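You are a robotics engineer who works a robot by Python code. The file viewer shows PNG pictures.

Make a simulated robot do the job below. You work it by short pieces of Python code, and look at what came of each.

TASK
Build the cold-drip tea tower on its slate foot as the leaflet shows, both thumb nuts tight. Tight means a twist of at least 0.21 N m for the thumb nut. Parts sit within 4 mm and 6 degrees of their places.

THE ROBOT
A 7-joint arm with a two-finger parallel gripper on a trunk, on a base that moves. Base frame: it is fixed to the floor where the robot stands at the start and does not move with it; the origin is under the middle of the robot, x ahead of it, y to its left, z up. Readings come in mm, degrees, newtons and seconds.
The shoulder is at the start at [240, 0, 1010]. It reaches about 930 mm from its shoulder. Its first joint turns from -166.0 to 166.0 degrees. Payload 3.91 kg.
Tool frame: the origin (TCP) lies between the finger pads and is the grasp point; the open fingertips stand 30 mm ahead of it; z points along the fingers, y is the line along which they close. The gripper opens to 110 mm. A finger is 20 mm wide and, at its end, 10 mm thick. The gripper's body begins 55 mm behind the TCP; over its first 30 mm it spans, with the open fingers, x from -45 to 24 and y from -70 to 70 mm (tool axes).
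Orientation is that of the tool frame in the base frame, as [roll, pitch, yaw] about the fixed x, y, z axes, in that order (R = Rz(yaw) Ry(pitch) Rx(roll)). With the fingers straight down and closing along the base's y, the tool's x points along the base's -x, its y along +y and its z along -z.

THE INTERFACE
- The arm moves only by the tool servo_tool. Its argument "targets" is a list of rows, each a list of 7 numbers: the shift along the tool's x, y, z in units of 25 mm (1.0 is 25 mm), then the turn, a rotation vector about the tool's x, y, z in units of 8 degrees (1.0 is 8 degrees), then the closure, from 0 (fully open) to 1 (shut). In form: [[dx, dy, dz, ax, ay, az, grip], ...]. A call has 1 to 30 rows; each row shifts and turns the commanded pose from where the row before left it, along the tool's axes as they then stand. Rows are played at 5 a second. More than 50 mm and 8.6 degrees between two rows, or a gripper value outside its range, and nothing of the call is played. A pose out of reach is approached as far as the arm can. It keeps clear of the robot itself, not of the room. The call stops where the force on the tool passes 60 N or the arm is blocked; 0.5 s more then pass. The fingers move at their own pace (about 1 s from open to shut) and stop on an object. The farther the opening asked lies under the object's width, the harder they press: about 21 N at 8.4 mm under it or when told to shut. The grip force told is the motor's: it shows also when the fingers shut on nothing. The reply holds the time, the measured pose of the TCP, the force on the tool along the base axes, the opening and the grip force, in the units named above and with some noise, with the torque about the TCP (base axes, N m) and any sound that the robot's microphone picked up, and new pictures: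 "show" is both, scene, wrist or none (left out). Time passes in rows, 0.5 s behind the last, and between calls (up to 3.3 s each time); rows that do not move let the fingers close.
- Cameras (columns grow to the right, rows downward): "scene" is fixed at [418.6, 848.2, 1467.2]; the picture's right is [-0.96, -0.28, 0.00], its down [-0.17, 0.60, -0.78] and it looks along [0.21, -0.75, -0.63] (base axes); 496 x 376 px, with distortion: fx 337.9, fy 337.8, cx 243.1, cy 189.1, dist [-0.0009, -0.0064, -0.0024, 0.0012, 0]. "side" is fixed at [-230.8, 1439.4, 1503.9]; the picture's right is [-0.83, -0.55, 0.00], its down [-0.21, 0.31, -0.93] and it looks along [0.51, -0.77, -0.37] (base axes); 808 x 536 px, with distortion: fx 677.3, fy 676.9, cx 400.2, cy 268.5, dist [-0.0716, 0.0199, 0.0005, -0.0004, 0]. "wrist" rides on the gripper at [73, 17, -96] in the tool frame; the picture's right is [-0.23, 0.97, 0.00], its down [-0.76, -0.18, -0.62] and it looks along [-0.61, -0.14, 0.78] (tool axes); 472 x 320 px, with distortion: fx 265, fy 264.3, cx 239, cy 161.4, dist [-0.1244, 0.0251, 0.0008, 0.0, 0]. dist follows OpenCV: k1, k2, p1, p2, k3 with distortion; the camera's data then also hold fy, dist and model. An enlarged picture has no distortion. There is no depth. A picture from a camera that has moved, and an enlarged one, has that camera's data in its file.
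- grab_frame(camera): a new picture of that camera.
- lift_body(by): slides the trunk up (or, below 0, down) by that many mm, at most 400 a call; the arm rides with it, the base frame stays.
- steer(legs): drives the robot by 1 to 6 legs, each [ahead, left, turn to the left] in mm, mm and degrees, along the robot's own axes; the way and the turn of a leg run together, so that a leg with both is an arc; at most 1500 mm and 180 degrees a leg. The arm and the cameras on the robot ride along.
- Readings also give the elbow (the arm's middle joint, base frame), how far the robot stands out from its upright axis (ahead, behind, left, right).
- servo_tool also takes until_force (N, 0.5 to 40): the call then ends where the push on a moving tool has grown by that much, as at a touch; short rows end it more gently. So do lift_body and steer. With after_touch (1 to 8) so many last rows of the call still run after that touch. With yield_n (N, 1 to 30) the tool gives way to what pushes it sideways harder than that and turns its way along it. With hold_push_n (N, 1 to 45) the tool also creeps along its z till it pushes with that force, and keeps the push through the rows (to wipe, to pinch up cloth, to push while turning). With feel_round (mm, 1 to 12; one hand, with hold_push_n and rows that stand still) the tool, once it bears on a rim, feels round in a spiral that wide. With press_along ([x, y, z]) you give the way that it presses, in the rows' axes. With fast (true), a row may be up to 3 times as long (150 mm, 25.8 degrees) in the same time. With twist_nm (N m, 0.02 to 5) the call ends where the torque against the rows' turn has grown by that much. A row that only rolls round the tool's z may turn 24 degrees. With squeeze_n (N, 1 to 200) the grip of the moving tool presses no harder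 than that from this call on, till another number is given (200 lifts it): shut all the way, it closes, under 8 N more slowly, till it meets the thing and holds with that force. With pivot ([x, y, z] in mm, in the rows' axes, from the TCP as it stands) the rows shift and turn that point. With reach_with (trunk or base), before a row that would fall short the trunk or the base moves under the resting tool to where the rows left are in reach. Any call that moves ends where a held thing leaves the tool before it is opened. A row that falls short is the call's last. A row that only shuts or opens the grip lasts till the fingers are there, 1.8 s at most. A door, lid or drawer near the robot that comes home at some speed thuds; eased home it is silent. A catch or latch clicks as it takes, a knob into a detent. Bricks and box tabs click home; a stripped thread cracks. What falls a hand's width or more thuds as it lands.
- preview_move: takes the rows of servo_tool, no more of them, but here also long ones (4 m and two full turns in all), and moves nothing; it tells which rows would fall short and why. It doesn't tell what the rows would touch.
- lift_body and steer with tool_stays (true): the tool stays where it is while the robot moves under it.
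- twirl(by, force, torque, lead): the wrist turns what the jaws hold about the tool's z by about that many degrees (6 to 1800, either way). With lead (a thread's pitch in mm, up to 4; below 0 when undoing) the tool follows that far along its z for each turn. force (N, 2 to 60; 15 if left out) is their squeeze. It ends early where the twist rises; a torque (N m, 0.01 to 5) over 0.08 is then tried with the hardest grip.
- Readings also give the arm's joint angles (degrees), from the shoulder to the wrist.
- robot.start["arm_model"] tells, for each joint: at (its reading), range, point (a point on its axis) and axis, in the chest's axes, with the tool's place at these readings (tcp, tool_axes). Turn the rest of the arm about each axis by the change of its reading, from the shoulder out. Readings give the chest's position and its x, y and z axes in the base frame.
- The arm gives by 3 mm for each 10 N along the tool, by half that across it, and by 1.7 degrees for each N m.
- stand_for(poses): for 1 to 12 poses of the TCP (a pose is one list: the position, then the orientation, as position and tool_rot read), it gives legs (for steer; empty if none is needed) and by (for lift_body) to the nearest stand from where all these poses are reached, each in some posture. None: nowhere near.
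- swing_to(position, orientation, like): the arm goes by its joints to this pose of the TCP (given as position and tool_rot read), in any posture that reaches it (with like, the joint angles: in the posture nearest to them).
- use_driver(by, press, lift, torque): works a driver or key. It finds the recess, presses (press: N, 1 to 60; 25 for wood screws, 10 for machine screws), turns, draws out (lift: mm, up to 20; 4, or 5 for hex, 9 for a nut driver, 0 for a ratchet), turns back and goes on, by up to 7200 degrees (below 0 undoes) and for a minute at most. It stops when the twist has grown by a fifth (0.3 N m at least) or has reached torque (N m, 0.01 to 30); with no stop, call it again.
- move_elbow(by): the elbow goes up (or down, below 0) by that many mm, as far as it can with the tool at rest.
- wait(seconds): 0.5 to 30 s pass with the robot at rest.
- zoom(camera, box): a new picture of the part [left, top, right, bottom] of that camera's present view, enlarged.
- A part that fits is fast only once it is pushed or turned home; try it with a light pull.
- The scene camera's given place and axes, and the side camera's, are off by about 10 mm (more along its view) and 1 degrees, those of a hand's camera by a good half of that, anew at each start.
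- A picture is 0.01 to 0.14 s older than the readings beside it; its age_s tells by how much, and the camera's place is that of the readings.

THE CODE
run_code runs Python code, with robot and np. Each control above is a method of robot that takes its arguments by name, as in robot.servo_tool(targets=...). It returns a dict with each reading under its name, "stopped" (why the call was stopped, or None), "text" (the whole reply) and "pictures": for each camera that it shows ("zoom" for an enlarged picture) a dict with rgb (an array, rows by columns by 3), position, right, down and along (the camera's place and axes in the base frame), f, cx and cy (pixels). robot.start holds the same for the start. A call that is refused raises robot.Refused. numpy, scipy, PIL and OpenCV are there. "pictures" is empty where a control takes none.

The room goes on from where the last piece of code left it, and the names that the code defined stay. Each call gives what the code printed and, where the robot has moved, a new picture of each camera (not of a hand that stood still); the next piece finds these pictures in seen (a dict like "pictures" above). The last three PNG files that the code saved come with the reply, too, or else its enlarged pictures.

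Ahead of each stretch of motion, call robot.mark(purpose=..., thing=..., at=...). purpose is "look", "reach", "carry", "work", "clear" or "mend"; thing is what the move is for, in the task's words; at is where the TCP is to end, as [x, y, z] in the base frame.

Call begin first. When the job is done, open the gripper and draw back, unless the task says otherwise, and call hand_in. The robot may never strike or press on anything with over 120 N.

Request:
begin()

```text
The code runs in /workdir/runs/start0.
time_s: 0.0
position: [338.0, -341.5, 1016.8]
tool_rot: [180.0, 0.0, 179.9]
ft_force: [1.0, -0.5, -0.1]
wrist_torque: [-0.01, -0.02, 0.03]
gripper_width: 109.9
grasp_force: 0.1
joint angles: [7.7, 108.2, 64.4, 121.4, 60.7, 100.8, 43.9]
elbow: [572.1, -76.9, 1138.1]
trunk travel left (down, up): [-525.0, 157.0]
robot x, y, heading: [-0.1, -4.4, -0.0]
stands out: [645.0, 340.0, 340.0, 412.0]
chest position: [140.0, 0.2, 1009.9]
chest axes: [[1.0, 0.0, 0.0], [0.0, 1.0, 0.0], [0.0, 0.0, 1.0]]
at 0 s; pictures: scene, wrist, side
```

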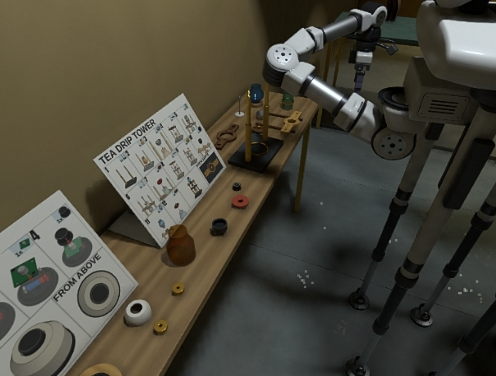

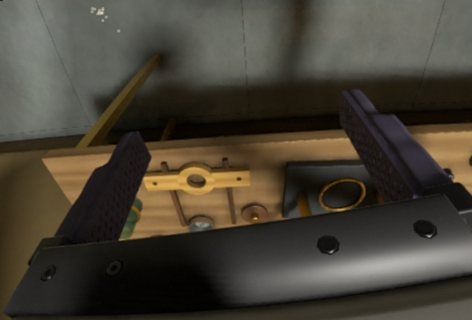

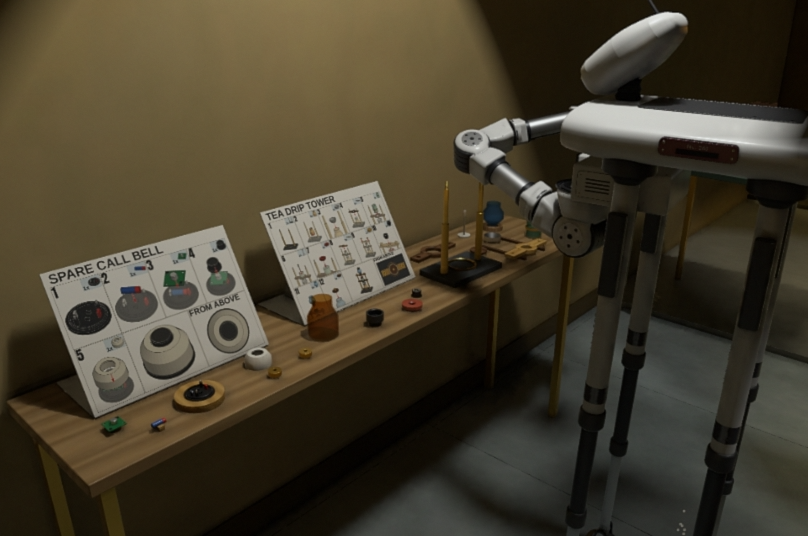

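```python
from PIL import Image
import json
print(robot.start.keys())
print(robot.start['arm_model'])
def sv(p,name,scale=1):
    im=Image.fromarray(np.asarray(p['rgb']).astype(np.uint8))
    if scale!=1: im=im.resize((int(im.width*scale),int(im.height*scale)),Image.LANCZOS)
    im.save(name); return im
def zm(cam,box,name=None,scale=1):
    r=robot.zoom(camera=cam,box=box)
    p=r['pictures']['zoom']
    if name: sv(p,name,scale)
    return p
p=zm('scene',[85,85,235,255],'a.png')
print({k:v for k,v in p.items() if k!='rgb'},p['rgb'].shape)
p=zm('side',[255,170,425,330],'b.png')
print({k:v for k,v in p.items() if k!='rgb'},p['rgb'].shape)
p=zm('side',[400,170,560,300],'c.png')
```

```text
dict_keys(['stopped', 'text', 'time_s', 'position', 'tool_rot', 'ft_force', 'wrist_torque', 'gripper_width', 'grasp_force', 'joint angles', 'elbow', 'trunk travel left (down, up)', 'robot x, y, heading', 'stands out', 'chest position', 'chest axes', 'pictures', 'arm_model'])
{'at': [7.7, 108.19, 64.43, 121.44, 60.73, 100.78, 43.89], 'range': [[-164.0, 164.0], [-66.0, 124.0], [-147.0, 147.0], [2.0, 147.0], [-164.0, 164.0], [-115.0, 115.0], [-172.0, 172.0]], 'point': [[100.0, 0.0, 100.0], [100.0, 0.0, 0.0], [201.7, -13.8, 33.7], [429.9, -76.7, 126.8], [372.0, -175.1, 165.3], [198.7, -341.8, 211.1], [198.7, -341.8, 141.1]], 'axis': [[0.0, 0.0, -1.0], [-0.134, -0.991, 0.0], [0.9415, -0.1273, 0.3122], [0.2212, -0.4655, -0.857], [-0.7081, -0.6808, 0.1871], [0.6931, -0.7209, -0.0001], [0.0, 0.0001, -1.0]], 'slides': [False, False, False, False, False, False, False], 'tcp': [198.7, -341.8, 6.1], 'tool_axes': [[-1.0, 0.0004, 0.0], [0.0004, 1.0, 0.0001], [0.0, 0.0001, -1.0]]}
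{'position': array([ 418.6,  848.2, 1467.2]), 'right': array([-0.9612, -0.2759,  0.    ]), 'down': array([-0.1734,  0.6039, -0.7779]), 'along': array([ 0.2147, -0.7477, -0.6283]), 'f': 744.6, 'cx': 431.6, 'cy': 228.9, 'age_s': 0.034} (375, 496, 3)
{'position': array([-230.8, 1439.4, 1503.9]), 'right': array([-0.8328, -0.5536,  0.    ]), 'down': array([-0.2073,  0.3118, -0.9273]), 'along': array([ 0.5134, -0.7722, -0.3744]), 'f': 2268.7, 'cx': 606.5, 'cy': 331.7, 'age_s': 0.022} (539, 808, 3)
at 0 s; pictures: a.png, b.png, c.png
```

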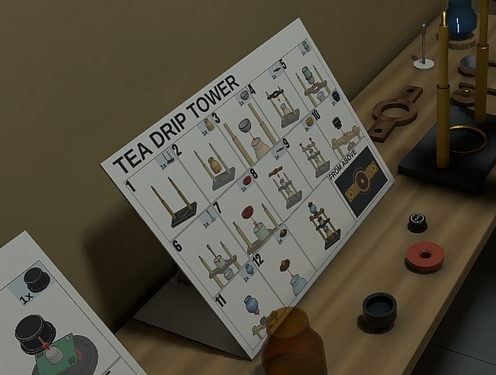

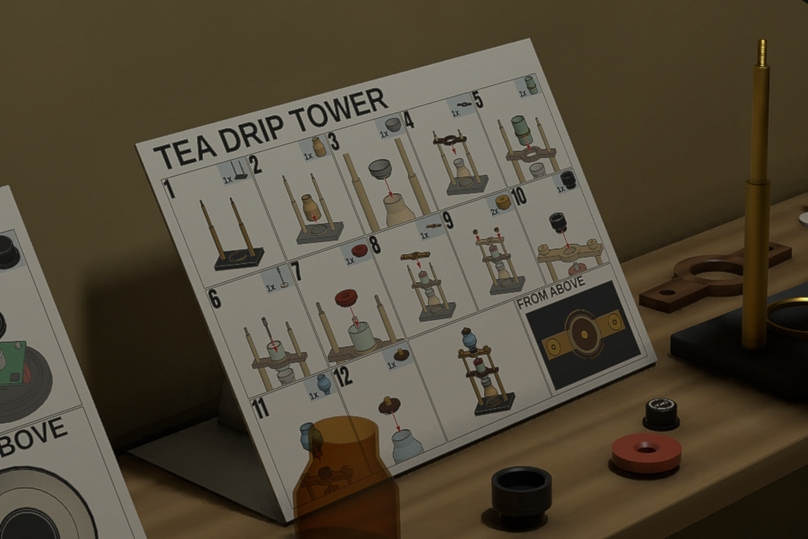

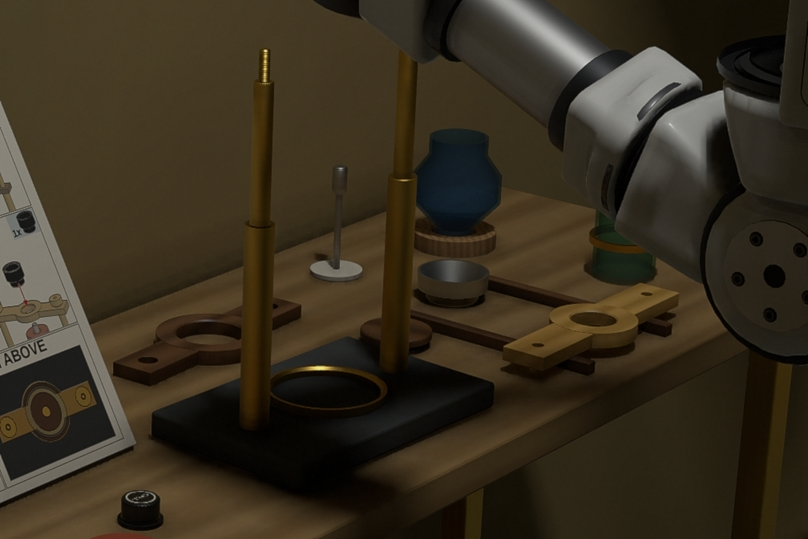

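```python
def zmr(cam,box,n=4):
    acc=None
    for i in range(n):
        p=robot.zoom(camera=cam,box=box)['pictures']['zoom']
        a=p['rgb'].astype(np.float32)
        acc=a if acc is None else acc+a
    p=dict(p); p['rgb']=acc/n
    return p
def bright(p,g=1.5,gam=0.8):
    a=np.clip(np.asarray(p['rgb'],np.float32)/255*g,0,1)**gam*255
    q=dict(p); q['rgb']=a; return q
sv(bright(zmr('side',[262,200,342,270],1)),'a.png',1.5)
sv(bright(zmr('side',[325,185,405,255],1)),'b.png',1.5)
sv(bright(zmr('side',[285,250,365,320],1)),'c.png',1.5)
```

```text
at 0 s; pictures: a.png, b.png, c.png
```

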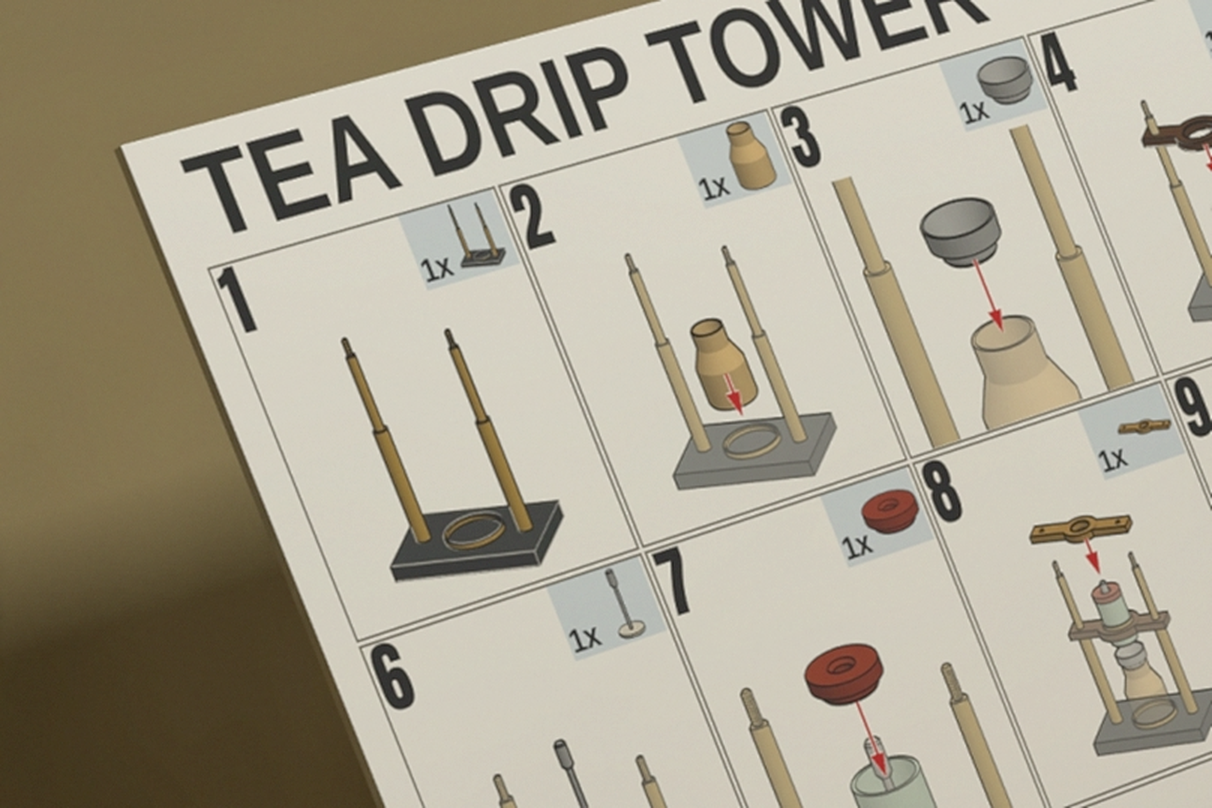

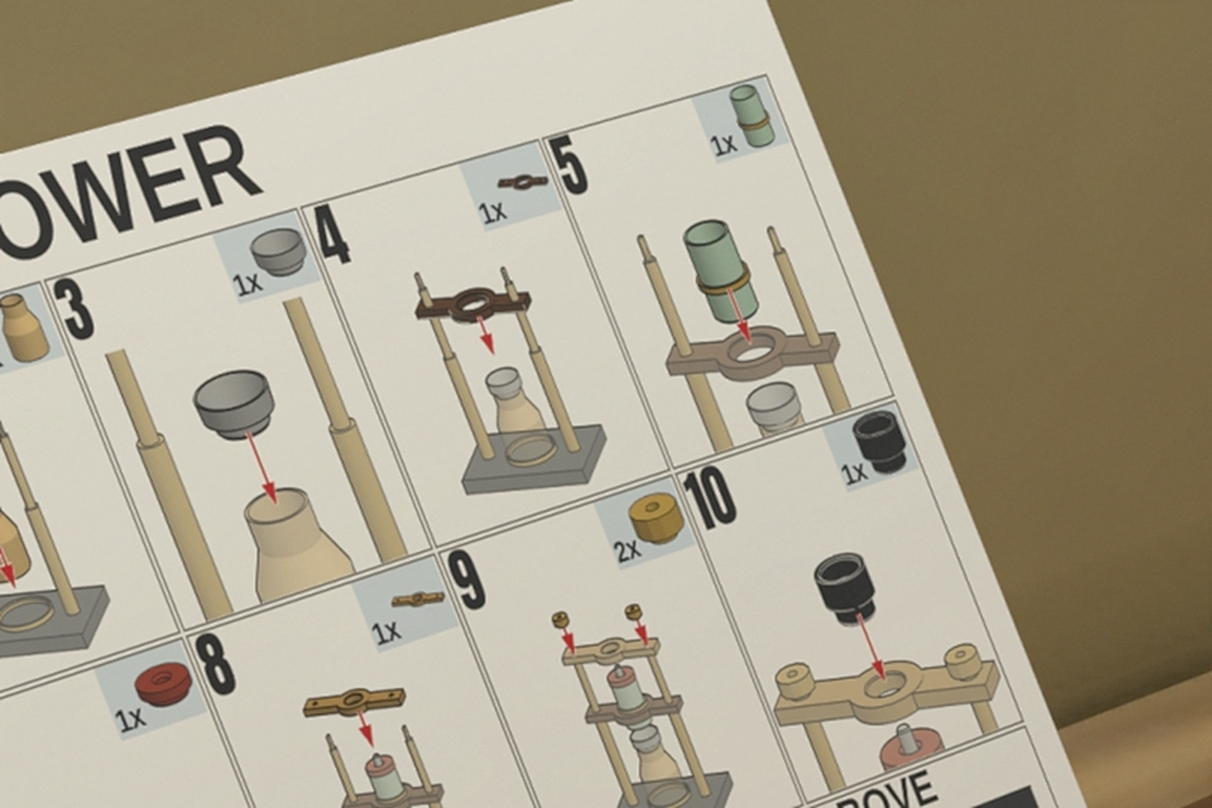

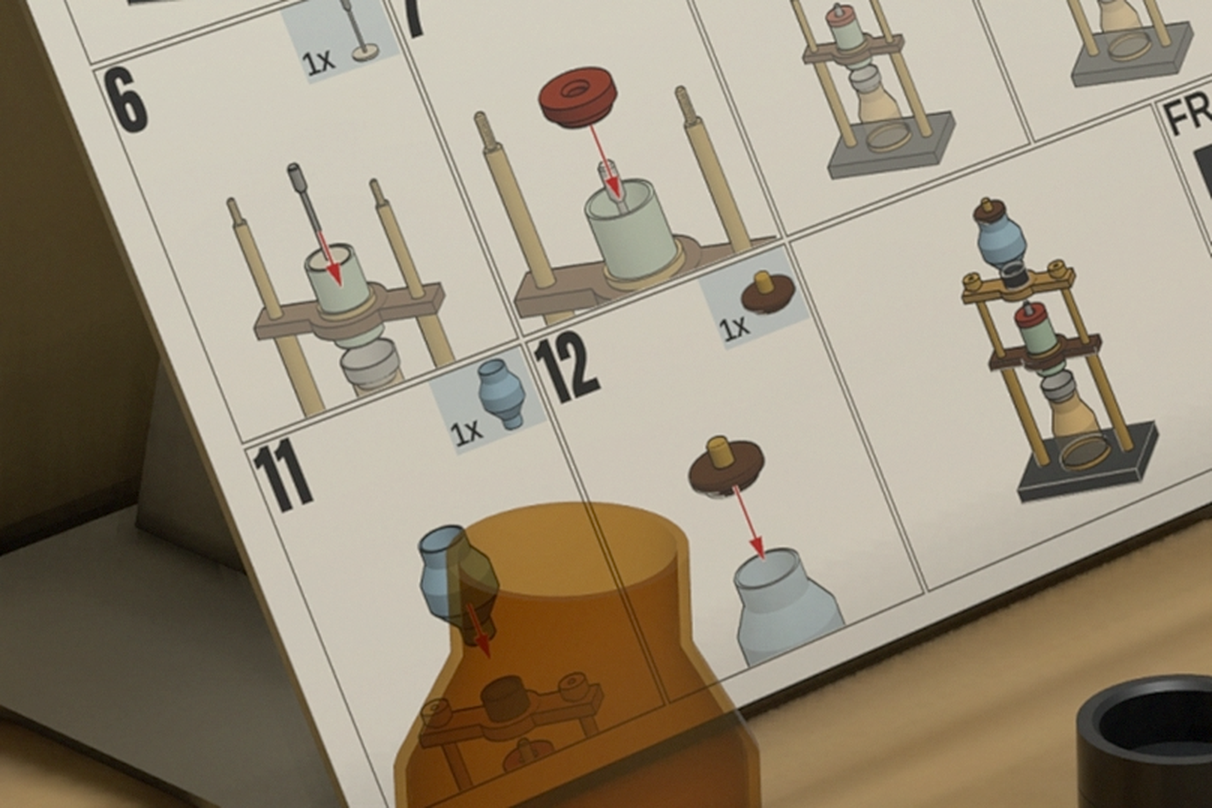

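```python
sv(bright(zmr('side',[340,245,420,300],1)),'a.png',1.5)
sv(bright(zmr('side',[400,220,480,290],1),2.2),'b.png',1.5)
sv(bright(zmr('side',[470,190,560,270],1),2.2),'c.png',1.5)
```

```text
at 0 s; pictures: a.png, b.png, c.png
```

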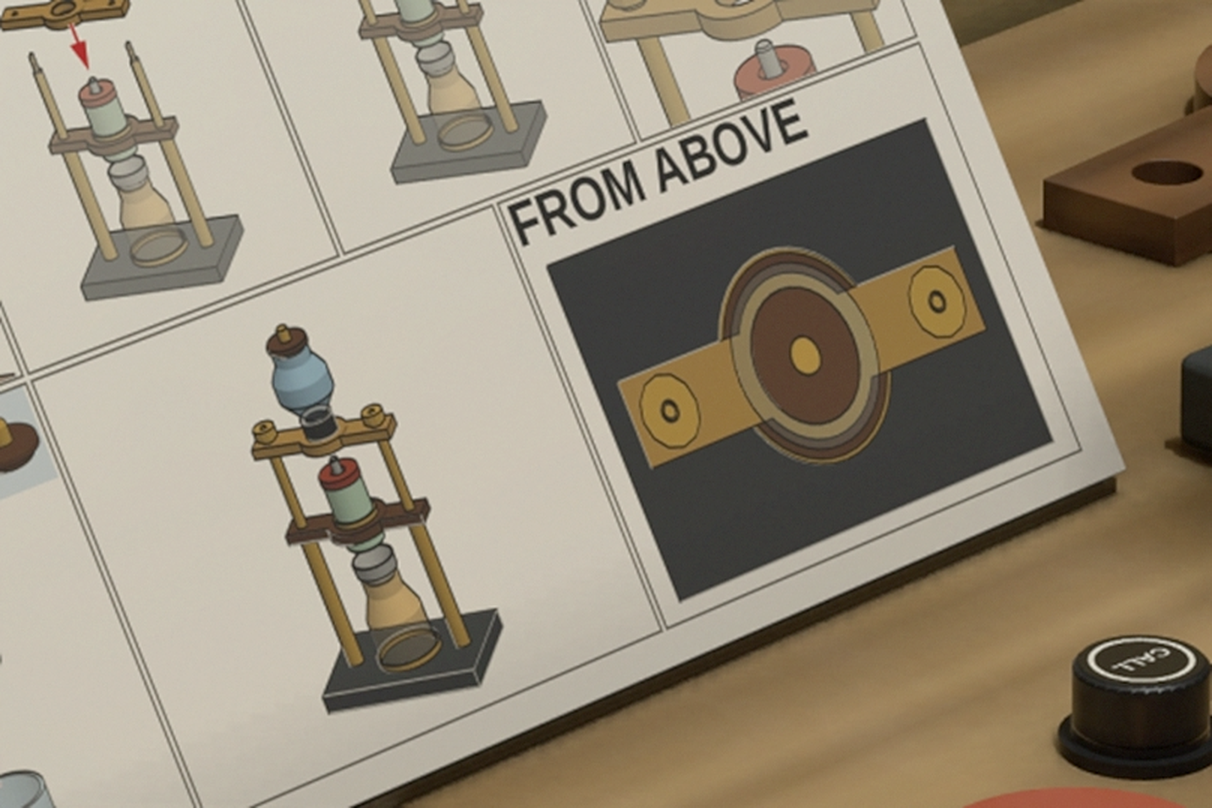

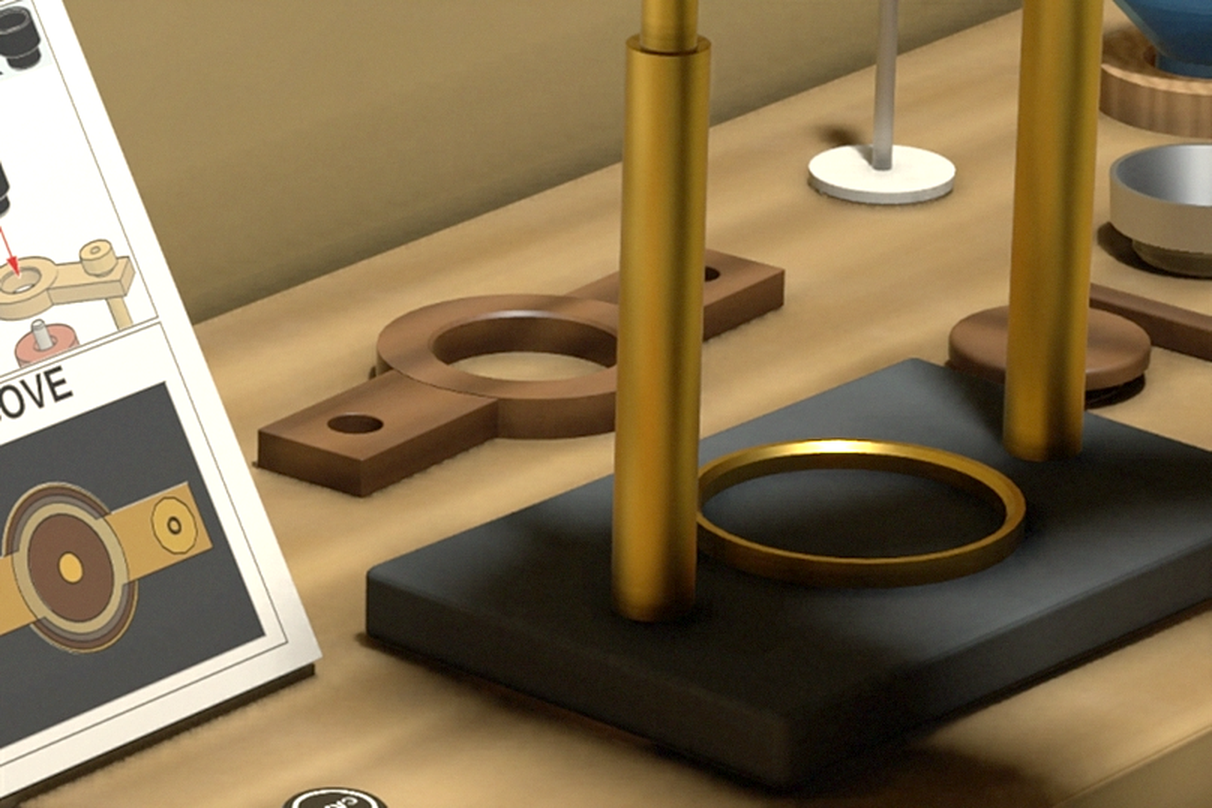

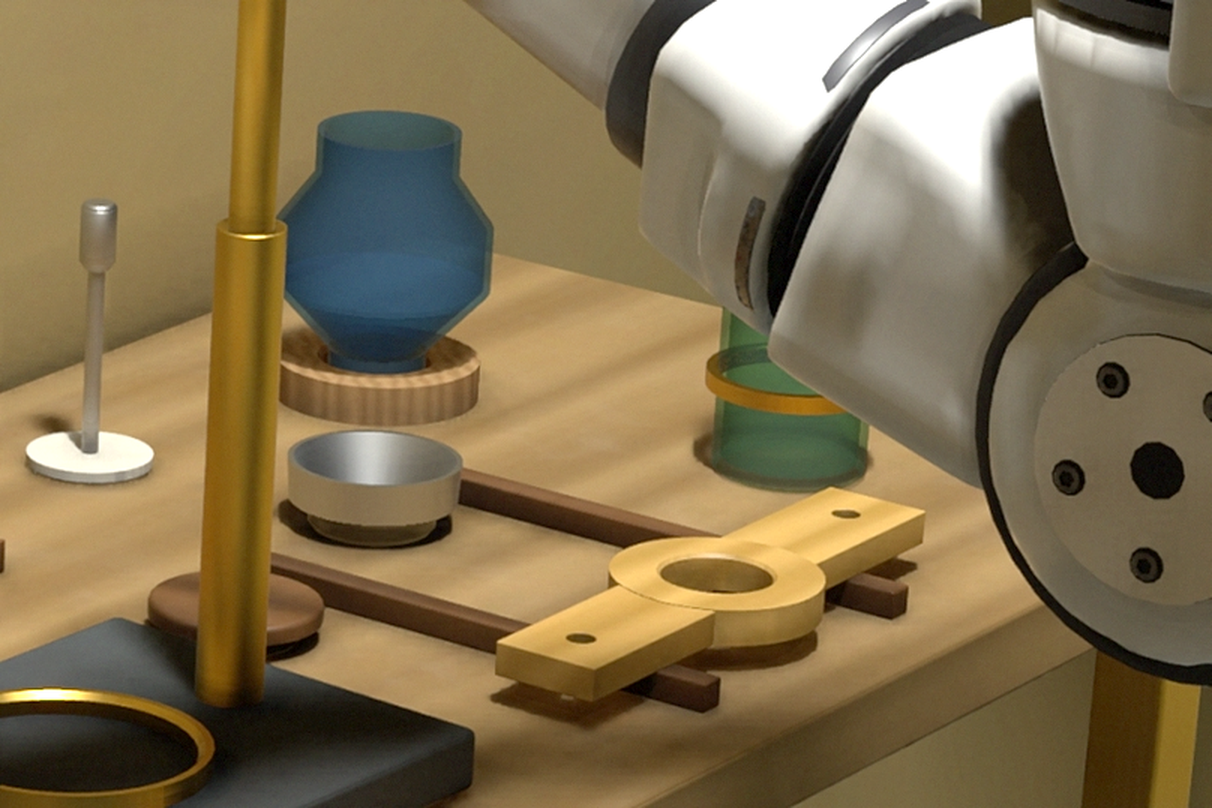

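```python
sv(bright(zmr('side',[350,275,440,340],1),2.0),'a.png',1.5)
sv(bright(zmr('side',[235,285,355,390],1),2.0),'b.png',1.5)
sv(bright(zmr('scene',[205,70,325,180],1),2.0),'c.png',2.4)
```

```text
at 0 s; pictures: a.png, b.png, c.png
```

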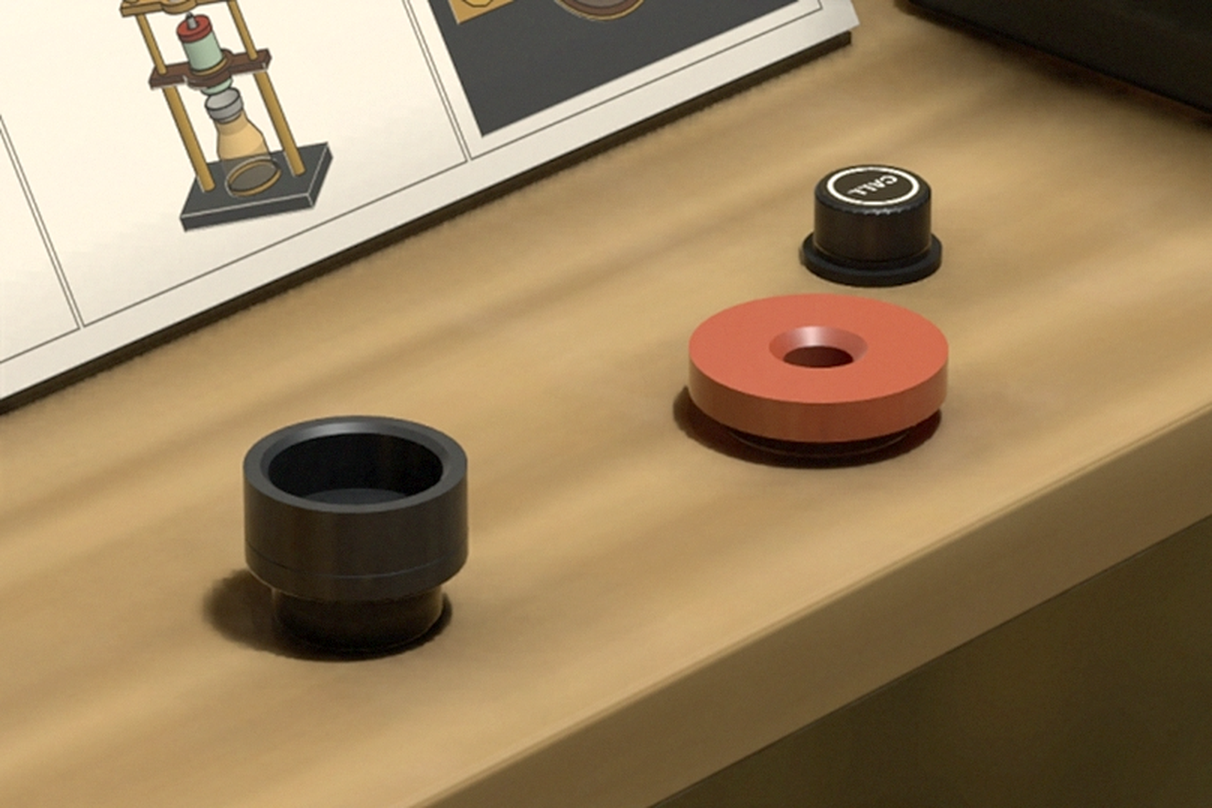

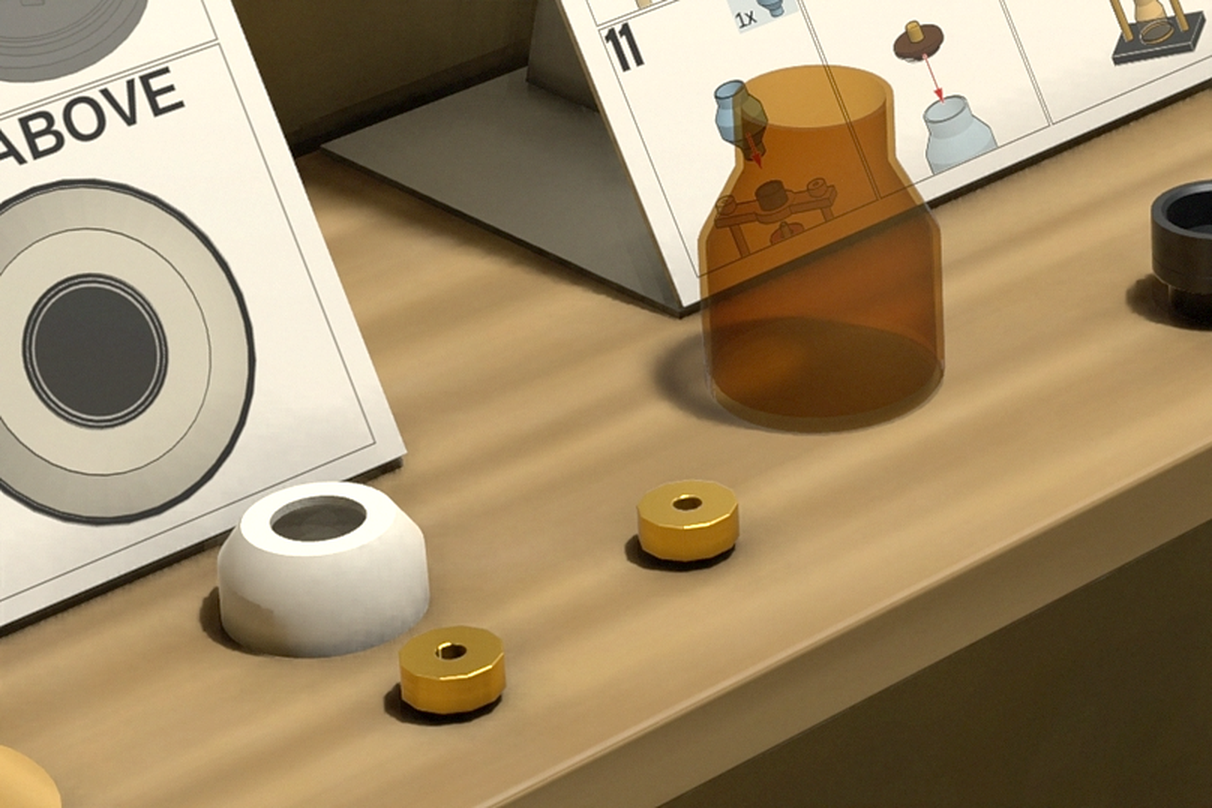

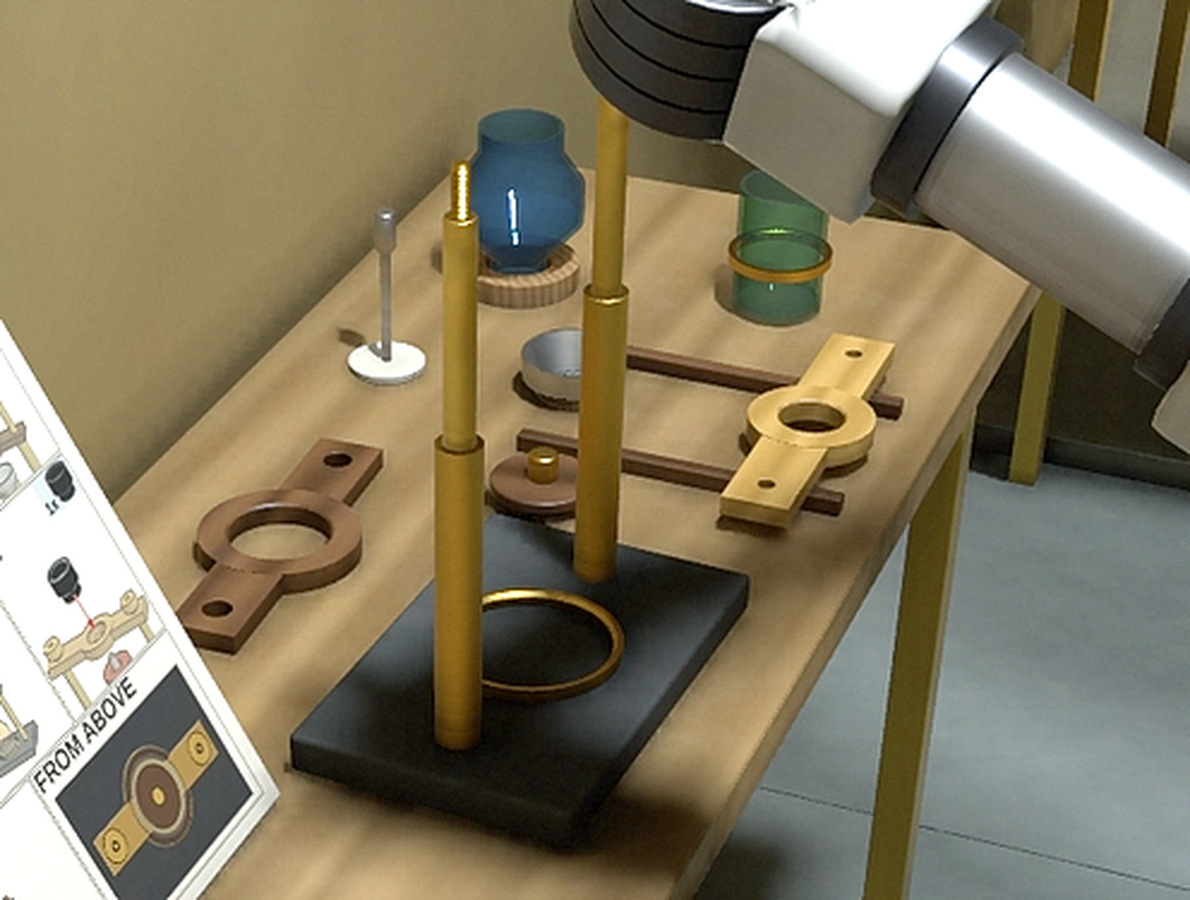

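```python
import cv2
from scipy.spatial.transform import Rotation as Rot
from scipy.optimize import least_squares
np.set_printoptions(precision=2,suppress=True,linewidth=160)
for c,p in robot.start['pictures'].items():
    print(c,{k:v for k,v in p.items() if k!='rgb'})
def camR(p):
    R=np.array([p['right'],p['down'],p['along']],float)
    U,_,Vt=np.linalg.svd(R); return U@Vt
def ray(p,uv,s=1):
    u,v=(np.array(uv,float)+0.5)/s-0.5
    fy=p.get('fy',p['f'])
    if p.get('dist') is not None:
        K=np.array([[p['f'],0,p['cx']],[0,fy,p['cy']],[0,0,1.]])
        x,y=cv2.undistortPointsIter(np.array([[[u,v]]]),K,np.array(p['dist'],float),None,None,(3,50,1e-9))[0,0]
    else: x,y=(u-p['cx'])/p['f'],(v-p['cy'])/fy
    d=camR(p).T@np.array([x,y,1.]); return np.array(p['position'],float),d/np.linalg.norm(d)
def tri(rays):
    A=np.zeros((3,3));b=np.zeros(3)
    for o,d in rays:
        M=np.eye(3)-np.outer(d,d);A+=M;b+=M@o
    X=np.linalg.solve(A,b)
    return X,[round(float(np.linalg.norm(np.cross(X-o,d))),1) for o,d in rays]
def onz(r,z):
    o,d=r; return o+d*(z-o[2])/d[2]
def proj(p,X):
    X=np.atleast_2d(X); c=(X-np.array(p['position']))@camR(p).T
    x=c[:,0]/c[:,2];y=c[:,1]/c[:,2]
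    if p.get('dist') is not None:
        k1,k2,p1,p2,k3=p['dist'];r2=x*x+y*y;f=1+k1*r2+k2*r2**2+k3*r2**3
        x,y=x*f+2*p1*x*y+p2*(r2+2*x*x),y*f+p1*(r2+2*y*y)+2*p2*x*y
    return np.c_[p['f']*x+p['cx'],p.get('fy',p['f'])*y+p['cy']]
Z={}
Z['sideA']=zmr('side',[400,220,480,290],1)
Z['sideB']=zmr('side',[470,190,560,270],1)
Z['sideC']=zmr('side',[350,275,440,340],1)
Z['sideD']=zmr('side',[235,285,355,390],1)
Z['sideE']=zmr('side',[400,170,560,300],1)
Z['sceneA']=zmr('scene',[205,70,325,180],1)
Z['sceneB']=zmr('scene',[195,170,275,245],1)
Z['sceneC']=zmr('scene',[110,215,220,345],1)
Z['wrist0']=zmr('wrist',[120,130,400,260],1)
sv(bright(Z['sceneB'],2),'a.png',2.4);sv(bright(Z['sceneC'],2),'b.png',2.4);sv(bright(Z['wrist0'],1.5),'c.png',2.4)
```

```text
scene {'position': array([ 418.6,  848.2, 1467.2]), 'right': array([-0.96, -0.28,  0.  ]), 'down': array([-0.17,  0.6 , -0.78]), 'along': array([ 0.21, -0.75, -0.63]), 'f': 337.9, 'cx': 243.1, 'cy': 189.1, 'fy': 337.8, 'dist': array([-0.  , -0.01, -0.  ,  0.  ,  0.  ]), 'model': 'radial', 'age_s': 0.034}
wrist {'position': array([ 264.9, -325. , 1113.5]), 'right': array([0.23, 0.97, 0.  ]), 'down': array([ 0.76, -0.18,  0.62]), 'along': array([ 0.61, -0.14, -0.78]), 'f': 265.0, 'cx': 239.0, 'cy': 161.4, 'fy': 264.3, 'dist': array([-0.12,  0.03,  0.  ,  0.  ,  0.  ]), 'model': 'radial', 'age_s': 0.021}
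side {'position': array([-230.8, 1439.4, 1503.9]), 'right': array([-0.83, -0.55,  0.  ]), 'down': array([-0.21,  0.31, -0.93]), 'along': array([ 0.51, -0.77, -0.37]), 'f': 677.3, 'cx': 400.2, 'cy': 268.5, 'fy': 676.9, 'dist': array([-0.07,  0.02,  0.  , -0.  ,  0.  ]), 'model': 'radial', 'age_s': 0.022}
at 0 s; pictures: a.png, b.png, c.png
```

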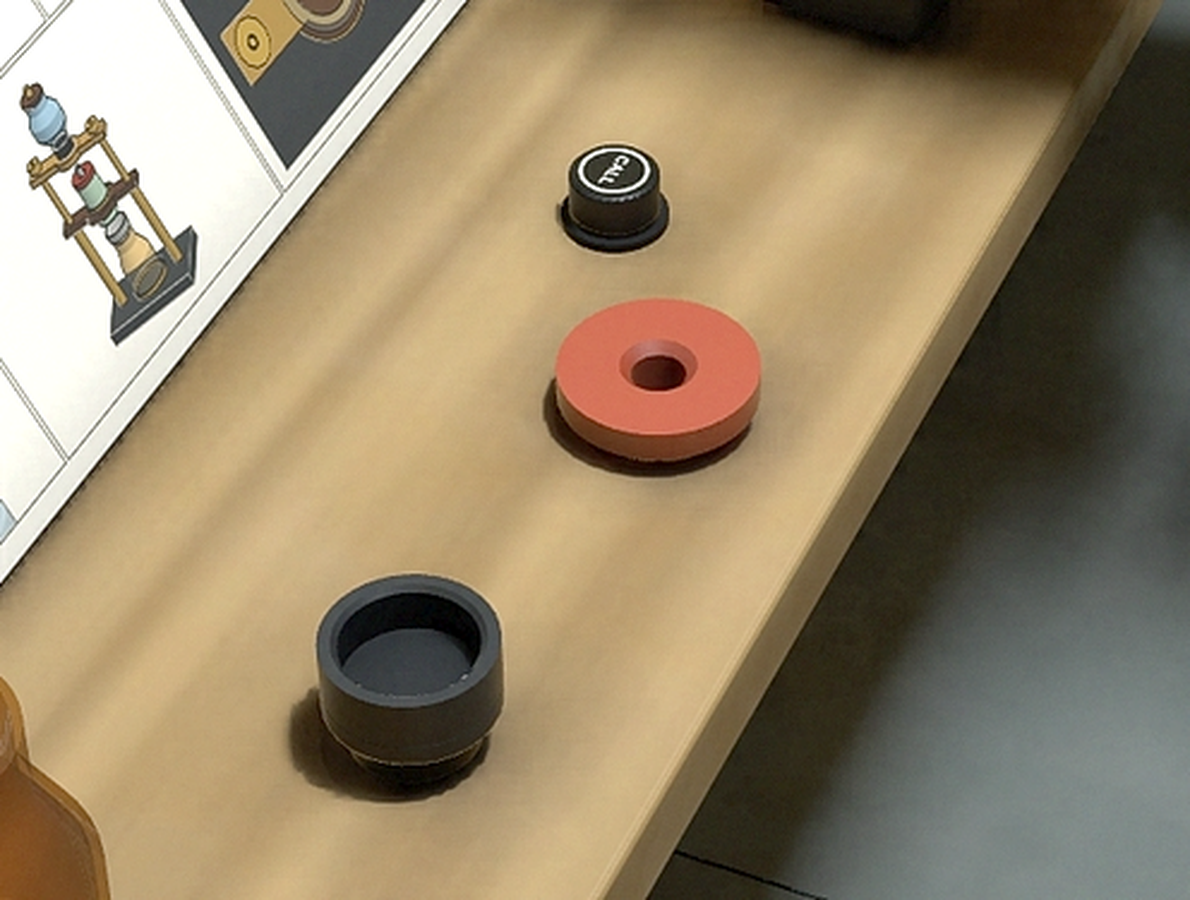

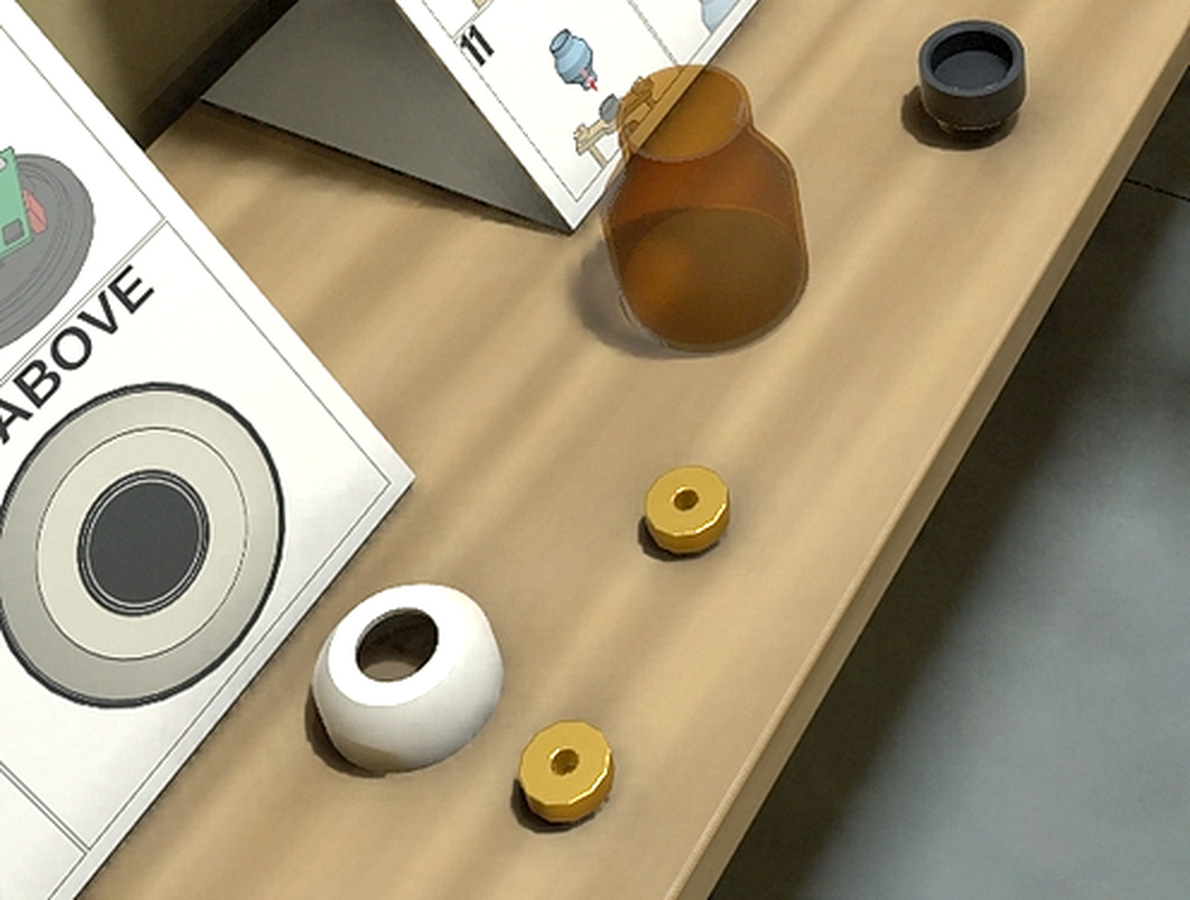

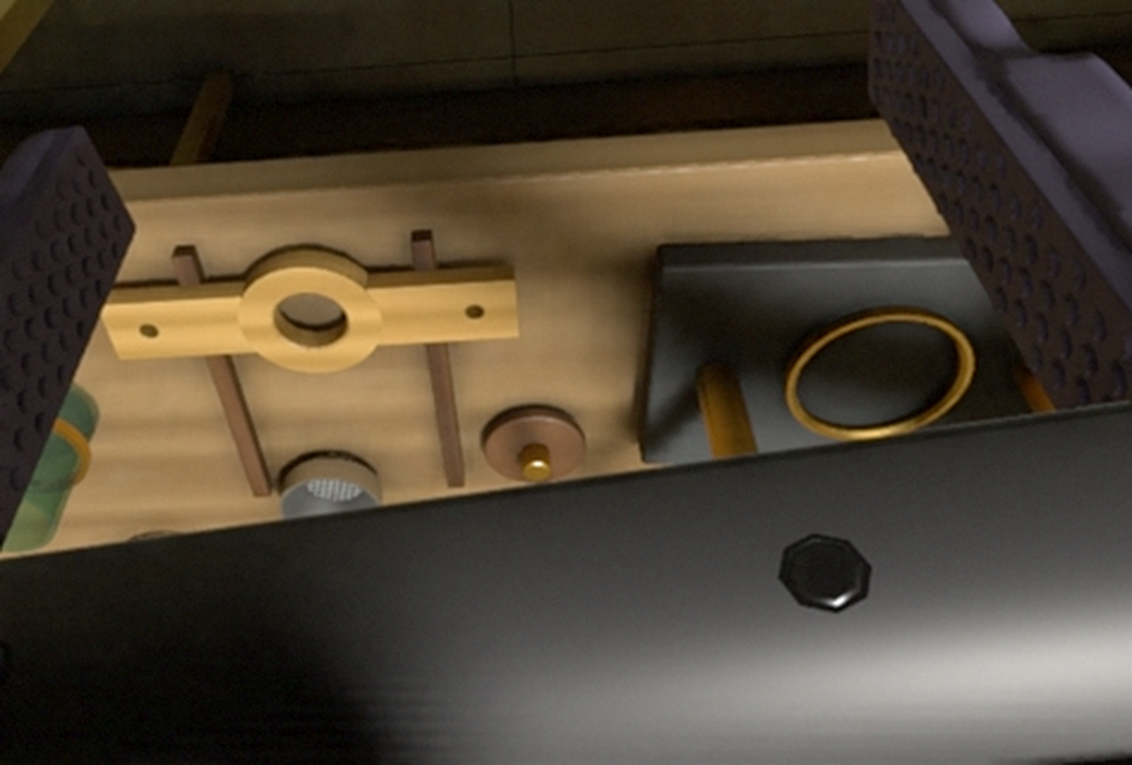

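```python
OBS=[] # (name, picture, uv in native px)
def ob(name,key,uv,s):
    OBS.append((name,key,(np.array(uv,float)+0.5)/s-0.5))
for n,uv in dict(shL=(668,45),lyA=(355,423),ring=(860,502),fL=(367,572),fFar=(912,358)).items(): ob(n,'sideA',uv,1.5)
for n,uv in dict(tyA=(581,638),tyB=(846,513),tyC=(716,575),filt=(99,204),shR=(252,230),fR=(472,731),fun=(375,459),globe=(389,129)).items(): ob(n,'sideB',uv,1.5)
for n,uv in dict(red=(818,347),valve=(356,462),call=(873,185)).items(): ob(n,'sideC',uv,1.5)
for n,uv in dict(n1=(688,502),n2=(452,651),car=(813,96),lf1=(404,452),lf2=(683,308)).items(): ob(n,'sideD',uv,1.5)
ob('topL','sideE',(265,49),1)
for n,uv in dict(topL=(461,163),shL=(459,443),shR=(606,292),lyA=(216,608),lyB=(338,460),tyA=(766,484),tyB=(853,353),tyC=(811,417),filt=(385,213),globe=(520,126),fL=(291,738),fR=(749,577),fFar=(495,514),knob=(543,457)).items(): ob(n,'sceneA',uv,2.4)
for n,uv in dict(red=(659,365),valve=(409,641),call=(613,168)).items(): ob(n,'sceneB',uv,2.4)
for n,uv in dict(n1=(686,498),n2=(564,762),car=(686,112),lf1=(414,476),lf2=(572,228)).items(): ob(n,'sceneC',uv,2.4)
for n,uv in dict(tyA=(475,312),tyB=(149,331),tyC=(311,319),ring=(880,374),fR=(661,265),fFar=(642,462),knob=(537,466)).items(): ob(n,'wrist0',uv,2.4)
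names=sorted(set(o[0] for o in OBS))
for n in names:
    rs=[ray(Z[k],uv) for m,k,uv in OBS if m==n]
    if len(rs)>1: print(n,*tri(rs))
```

```text
call [701.07 -47.48 731.14] [1.2, 1.2]
car [754.21 300.74 825.16] [0.5, 0.5]
fFar [ 709.6  -340.64  762.53] [10.0, 14.6, 6.3]
fL [ 776.88 -182.44  730.49] [0.8, 0.8]
fR [ 574.25 -314.85  762.48] [10.3, 15.6, 6.7]
filt [ 862.71 -626.68  793.47] [2.8, 2.8]
globe [ 817.75 -767.95  795.11] [4.0, 4.0]
knob [ 702.03 -394.99  769.26] [11.4, 11.4]
lf1 [822.07 422.5  732.36] [1.3, 1.3]
lf2 [823.17 291.49 727.05] [0.5, 0.5]
lyA [ 858.18 -305.82  715.92] [0.7, 0.7]
n1 [717.06 408.51 740.55] [1.4, 1.4]
n2 [712.42 515.1  742.53] [1.9, 1.9]
red [662.68  35.37 732.4 ] [1.3, 1.3]
ring [ 651.33 -215.88  768.76] [2.8, 2.8]
shL [ 702.48 -205.14  884.5 ] [1.4, 1.4]
shR [ 676.09 -375.62  880.87] [2.8, 2.8]
topL [ 703.26 -207.23 1011.32] [1.2, 1.2]
tyA [ 581.8  -404.2   763.43] [12.0, 16.9, 7.0]
tyB [ 561.82 -563.14  761.04] [12.6, 18.9, 9.2]
tyC [ 571.46 -482.78  761.92] [11.9, 18.1, 8.5]
valve [685.14 177.24 754.98] [0.6, 0.6]
at 0 s; pictures: none, as the robot has not moved
```

```python
Z['sceneG']=zmr('scene',[320,0,420,100],1)
sv(bright(Z['sceneG'],2.5,0.7),'a.png',2.4)
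r=robot.grab_frame(camera='wrist'); print(r['text']); print(r.keys())
Z['wristF']=zmr('wrist',[0,0,472,320],1)
sv(bright(Z['wristF'],1.5,0.7),'b.png',2.5)
Z['sideG']=zmr('side',[430,80,720,300],1)
sv(bright(Z['sideG'],1.8,0.7),'c.png',1.5)
print({k:v for k,v in Z['wristF'].items() if k!='rgb'})
```

```text
taken
dict_keys(['stopped', 'text', 'taken', 'pictures'])
{'position': array([ 264.9, -325. , 1113.5]), 'right': array([0.23, 0.97, 0.  ]), 'down': array([ 0.76, -0.18,  0.62]), 'along': array([ 0.61, -0.14, -0.78]), 'f': 228.3, 'cx': 238.8, 'cy': 161.3, 'age_s': 0.021}
at 0 s; pictures: a.png, b.png, c.png
```

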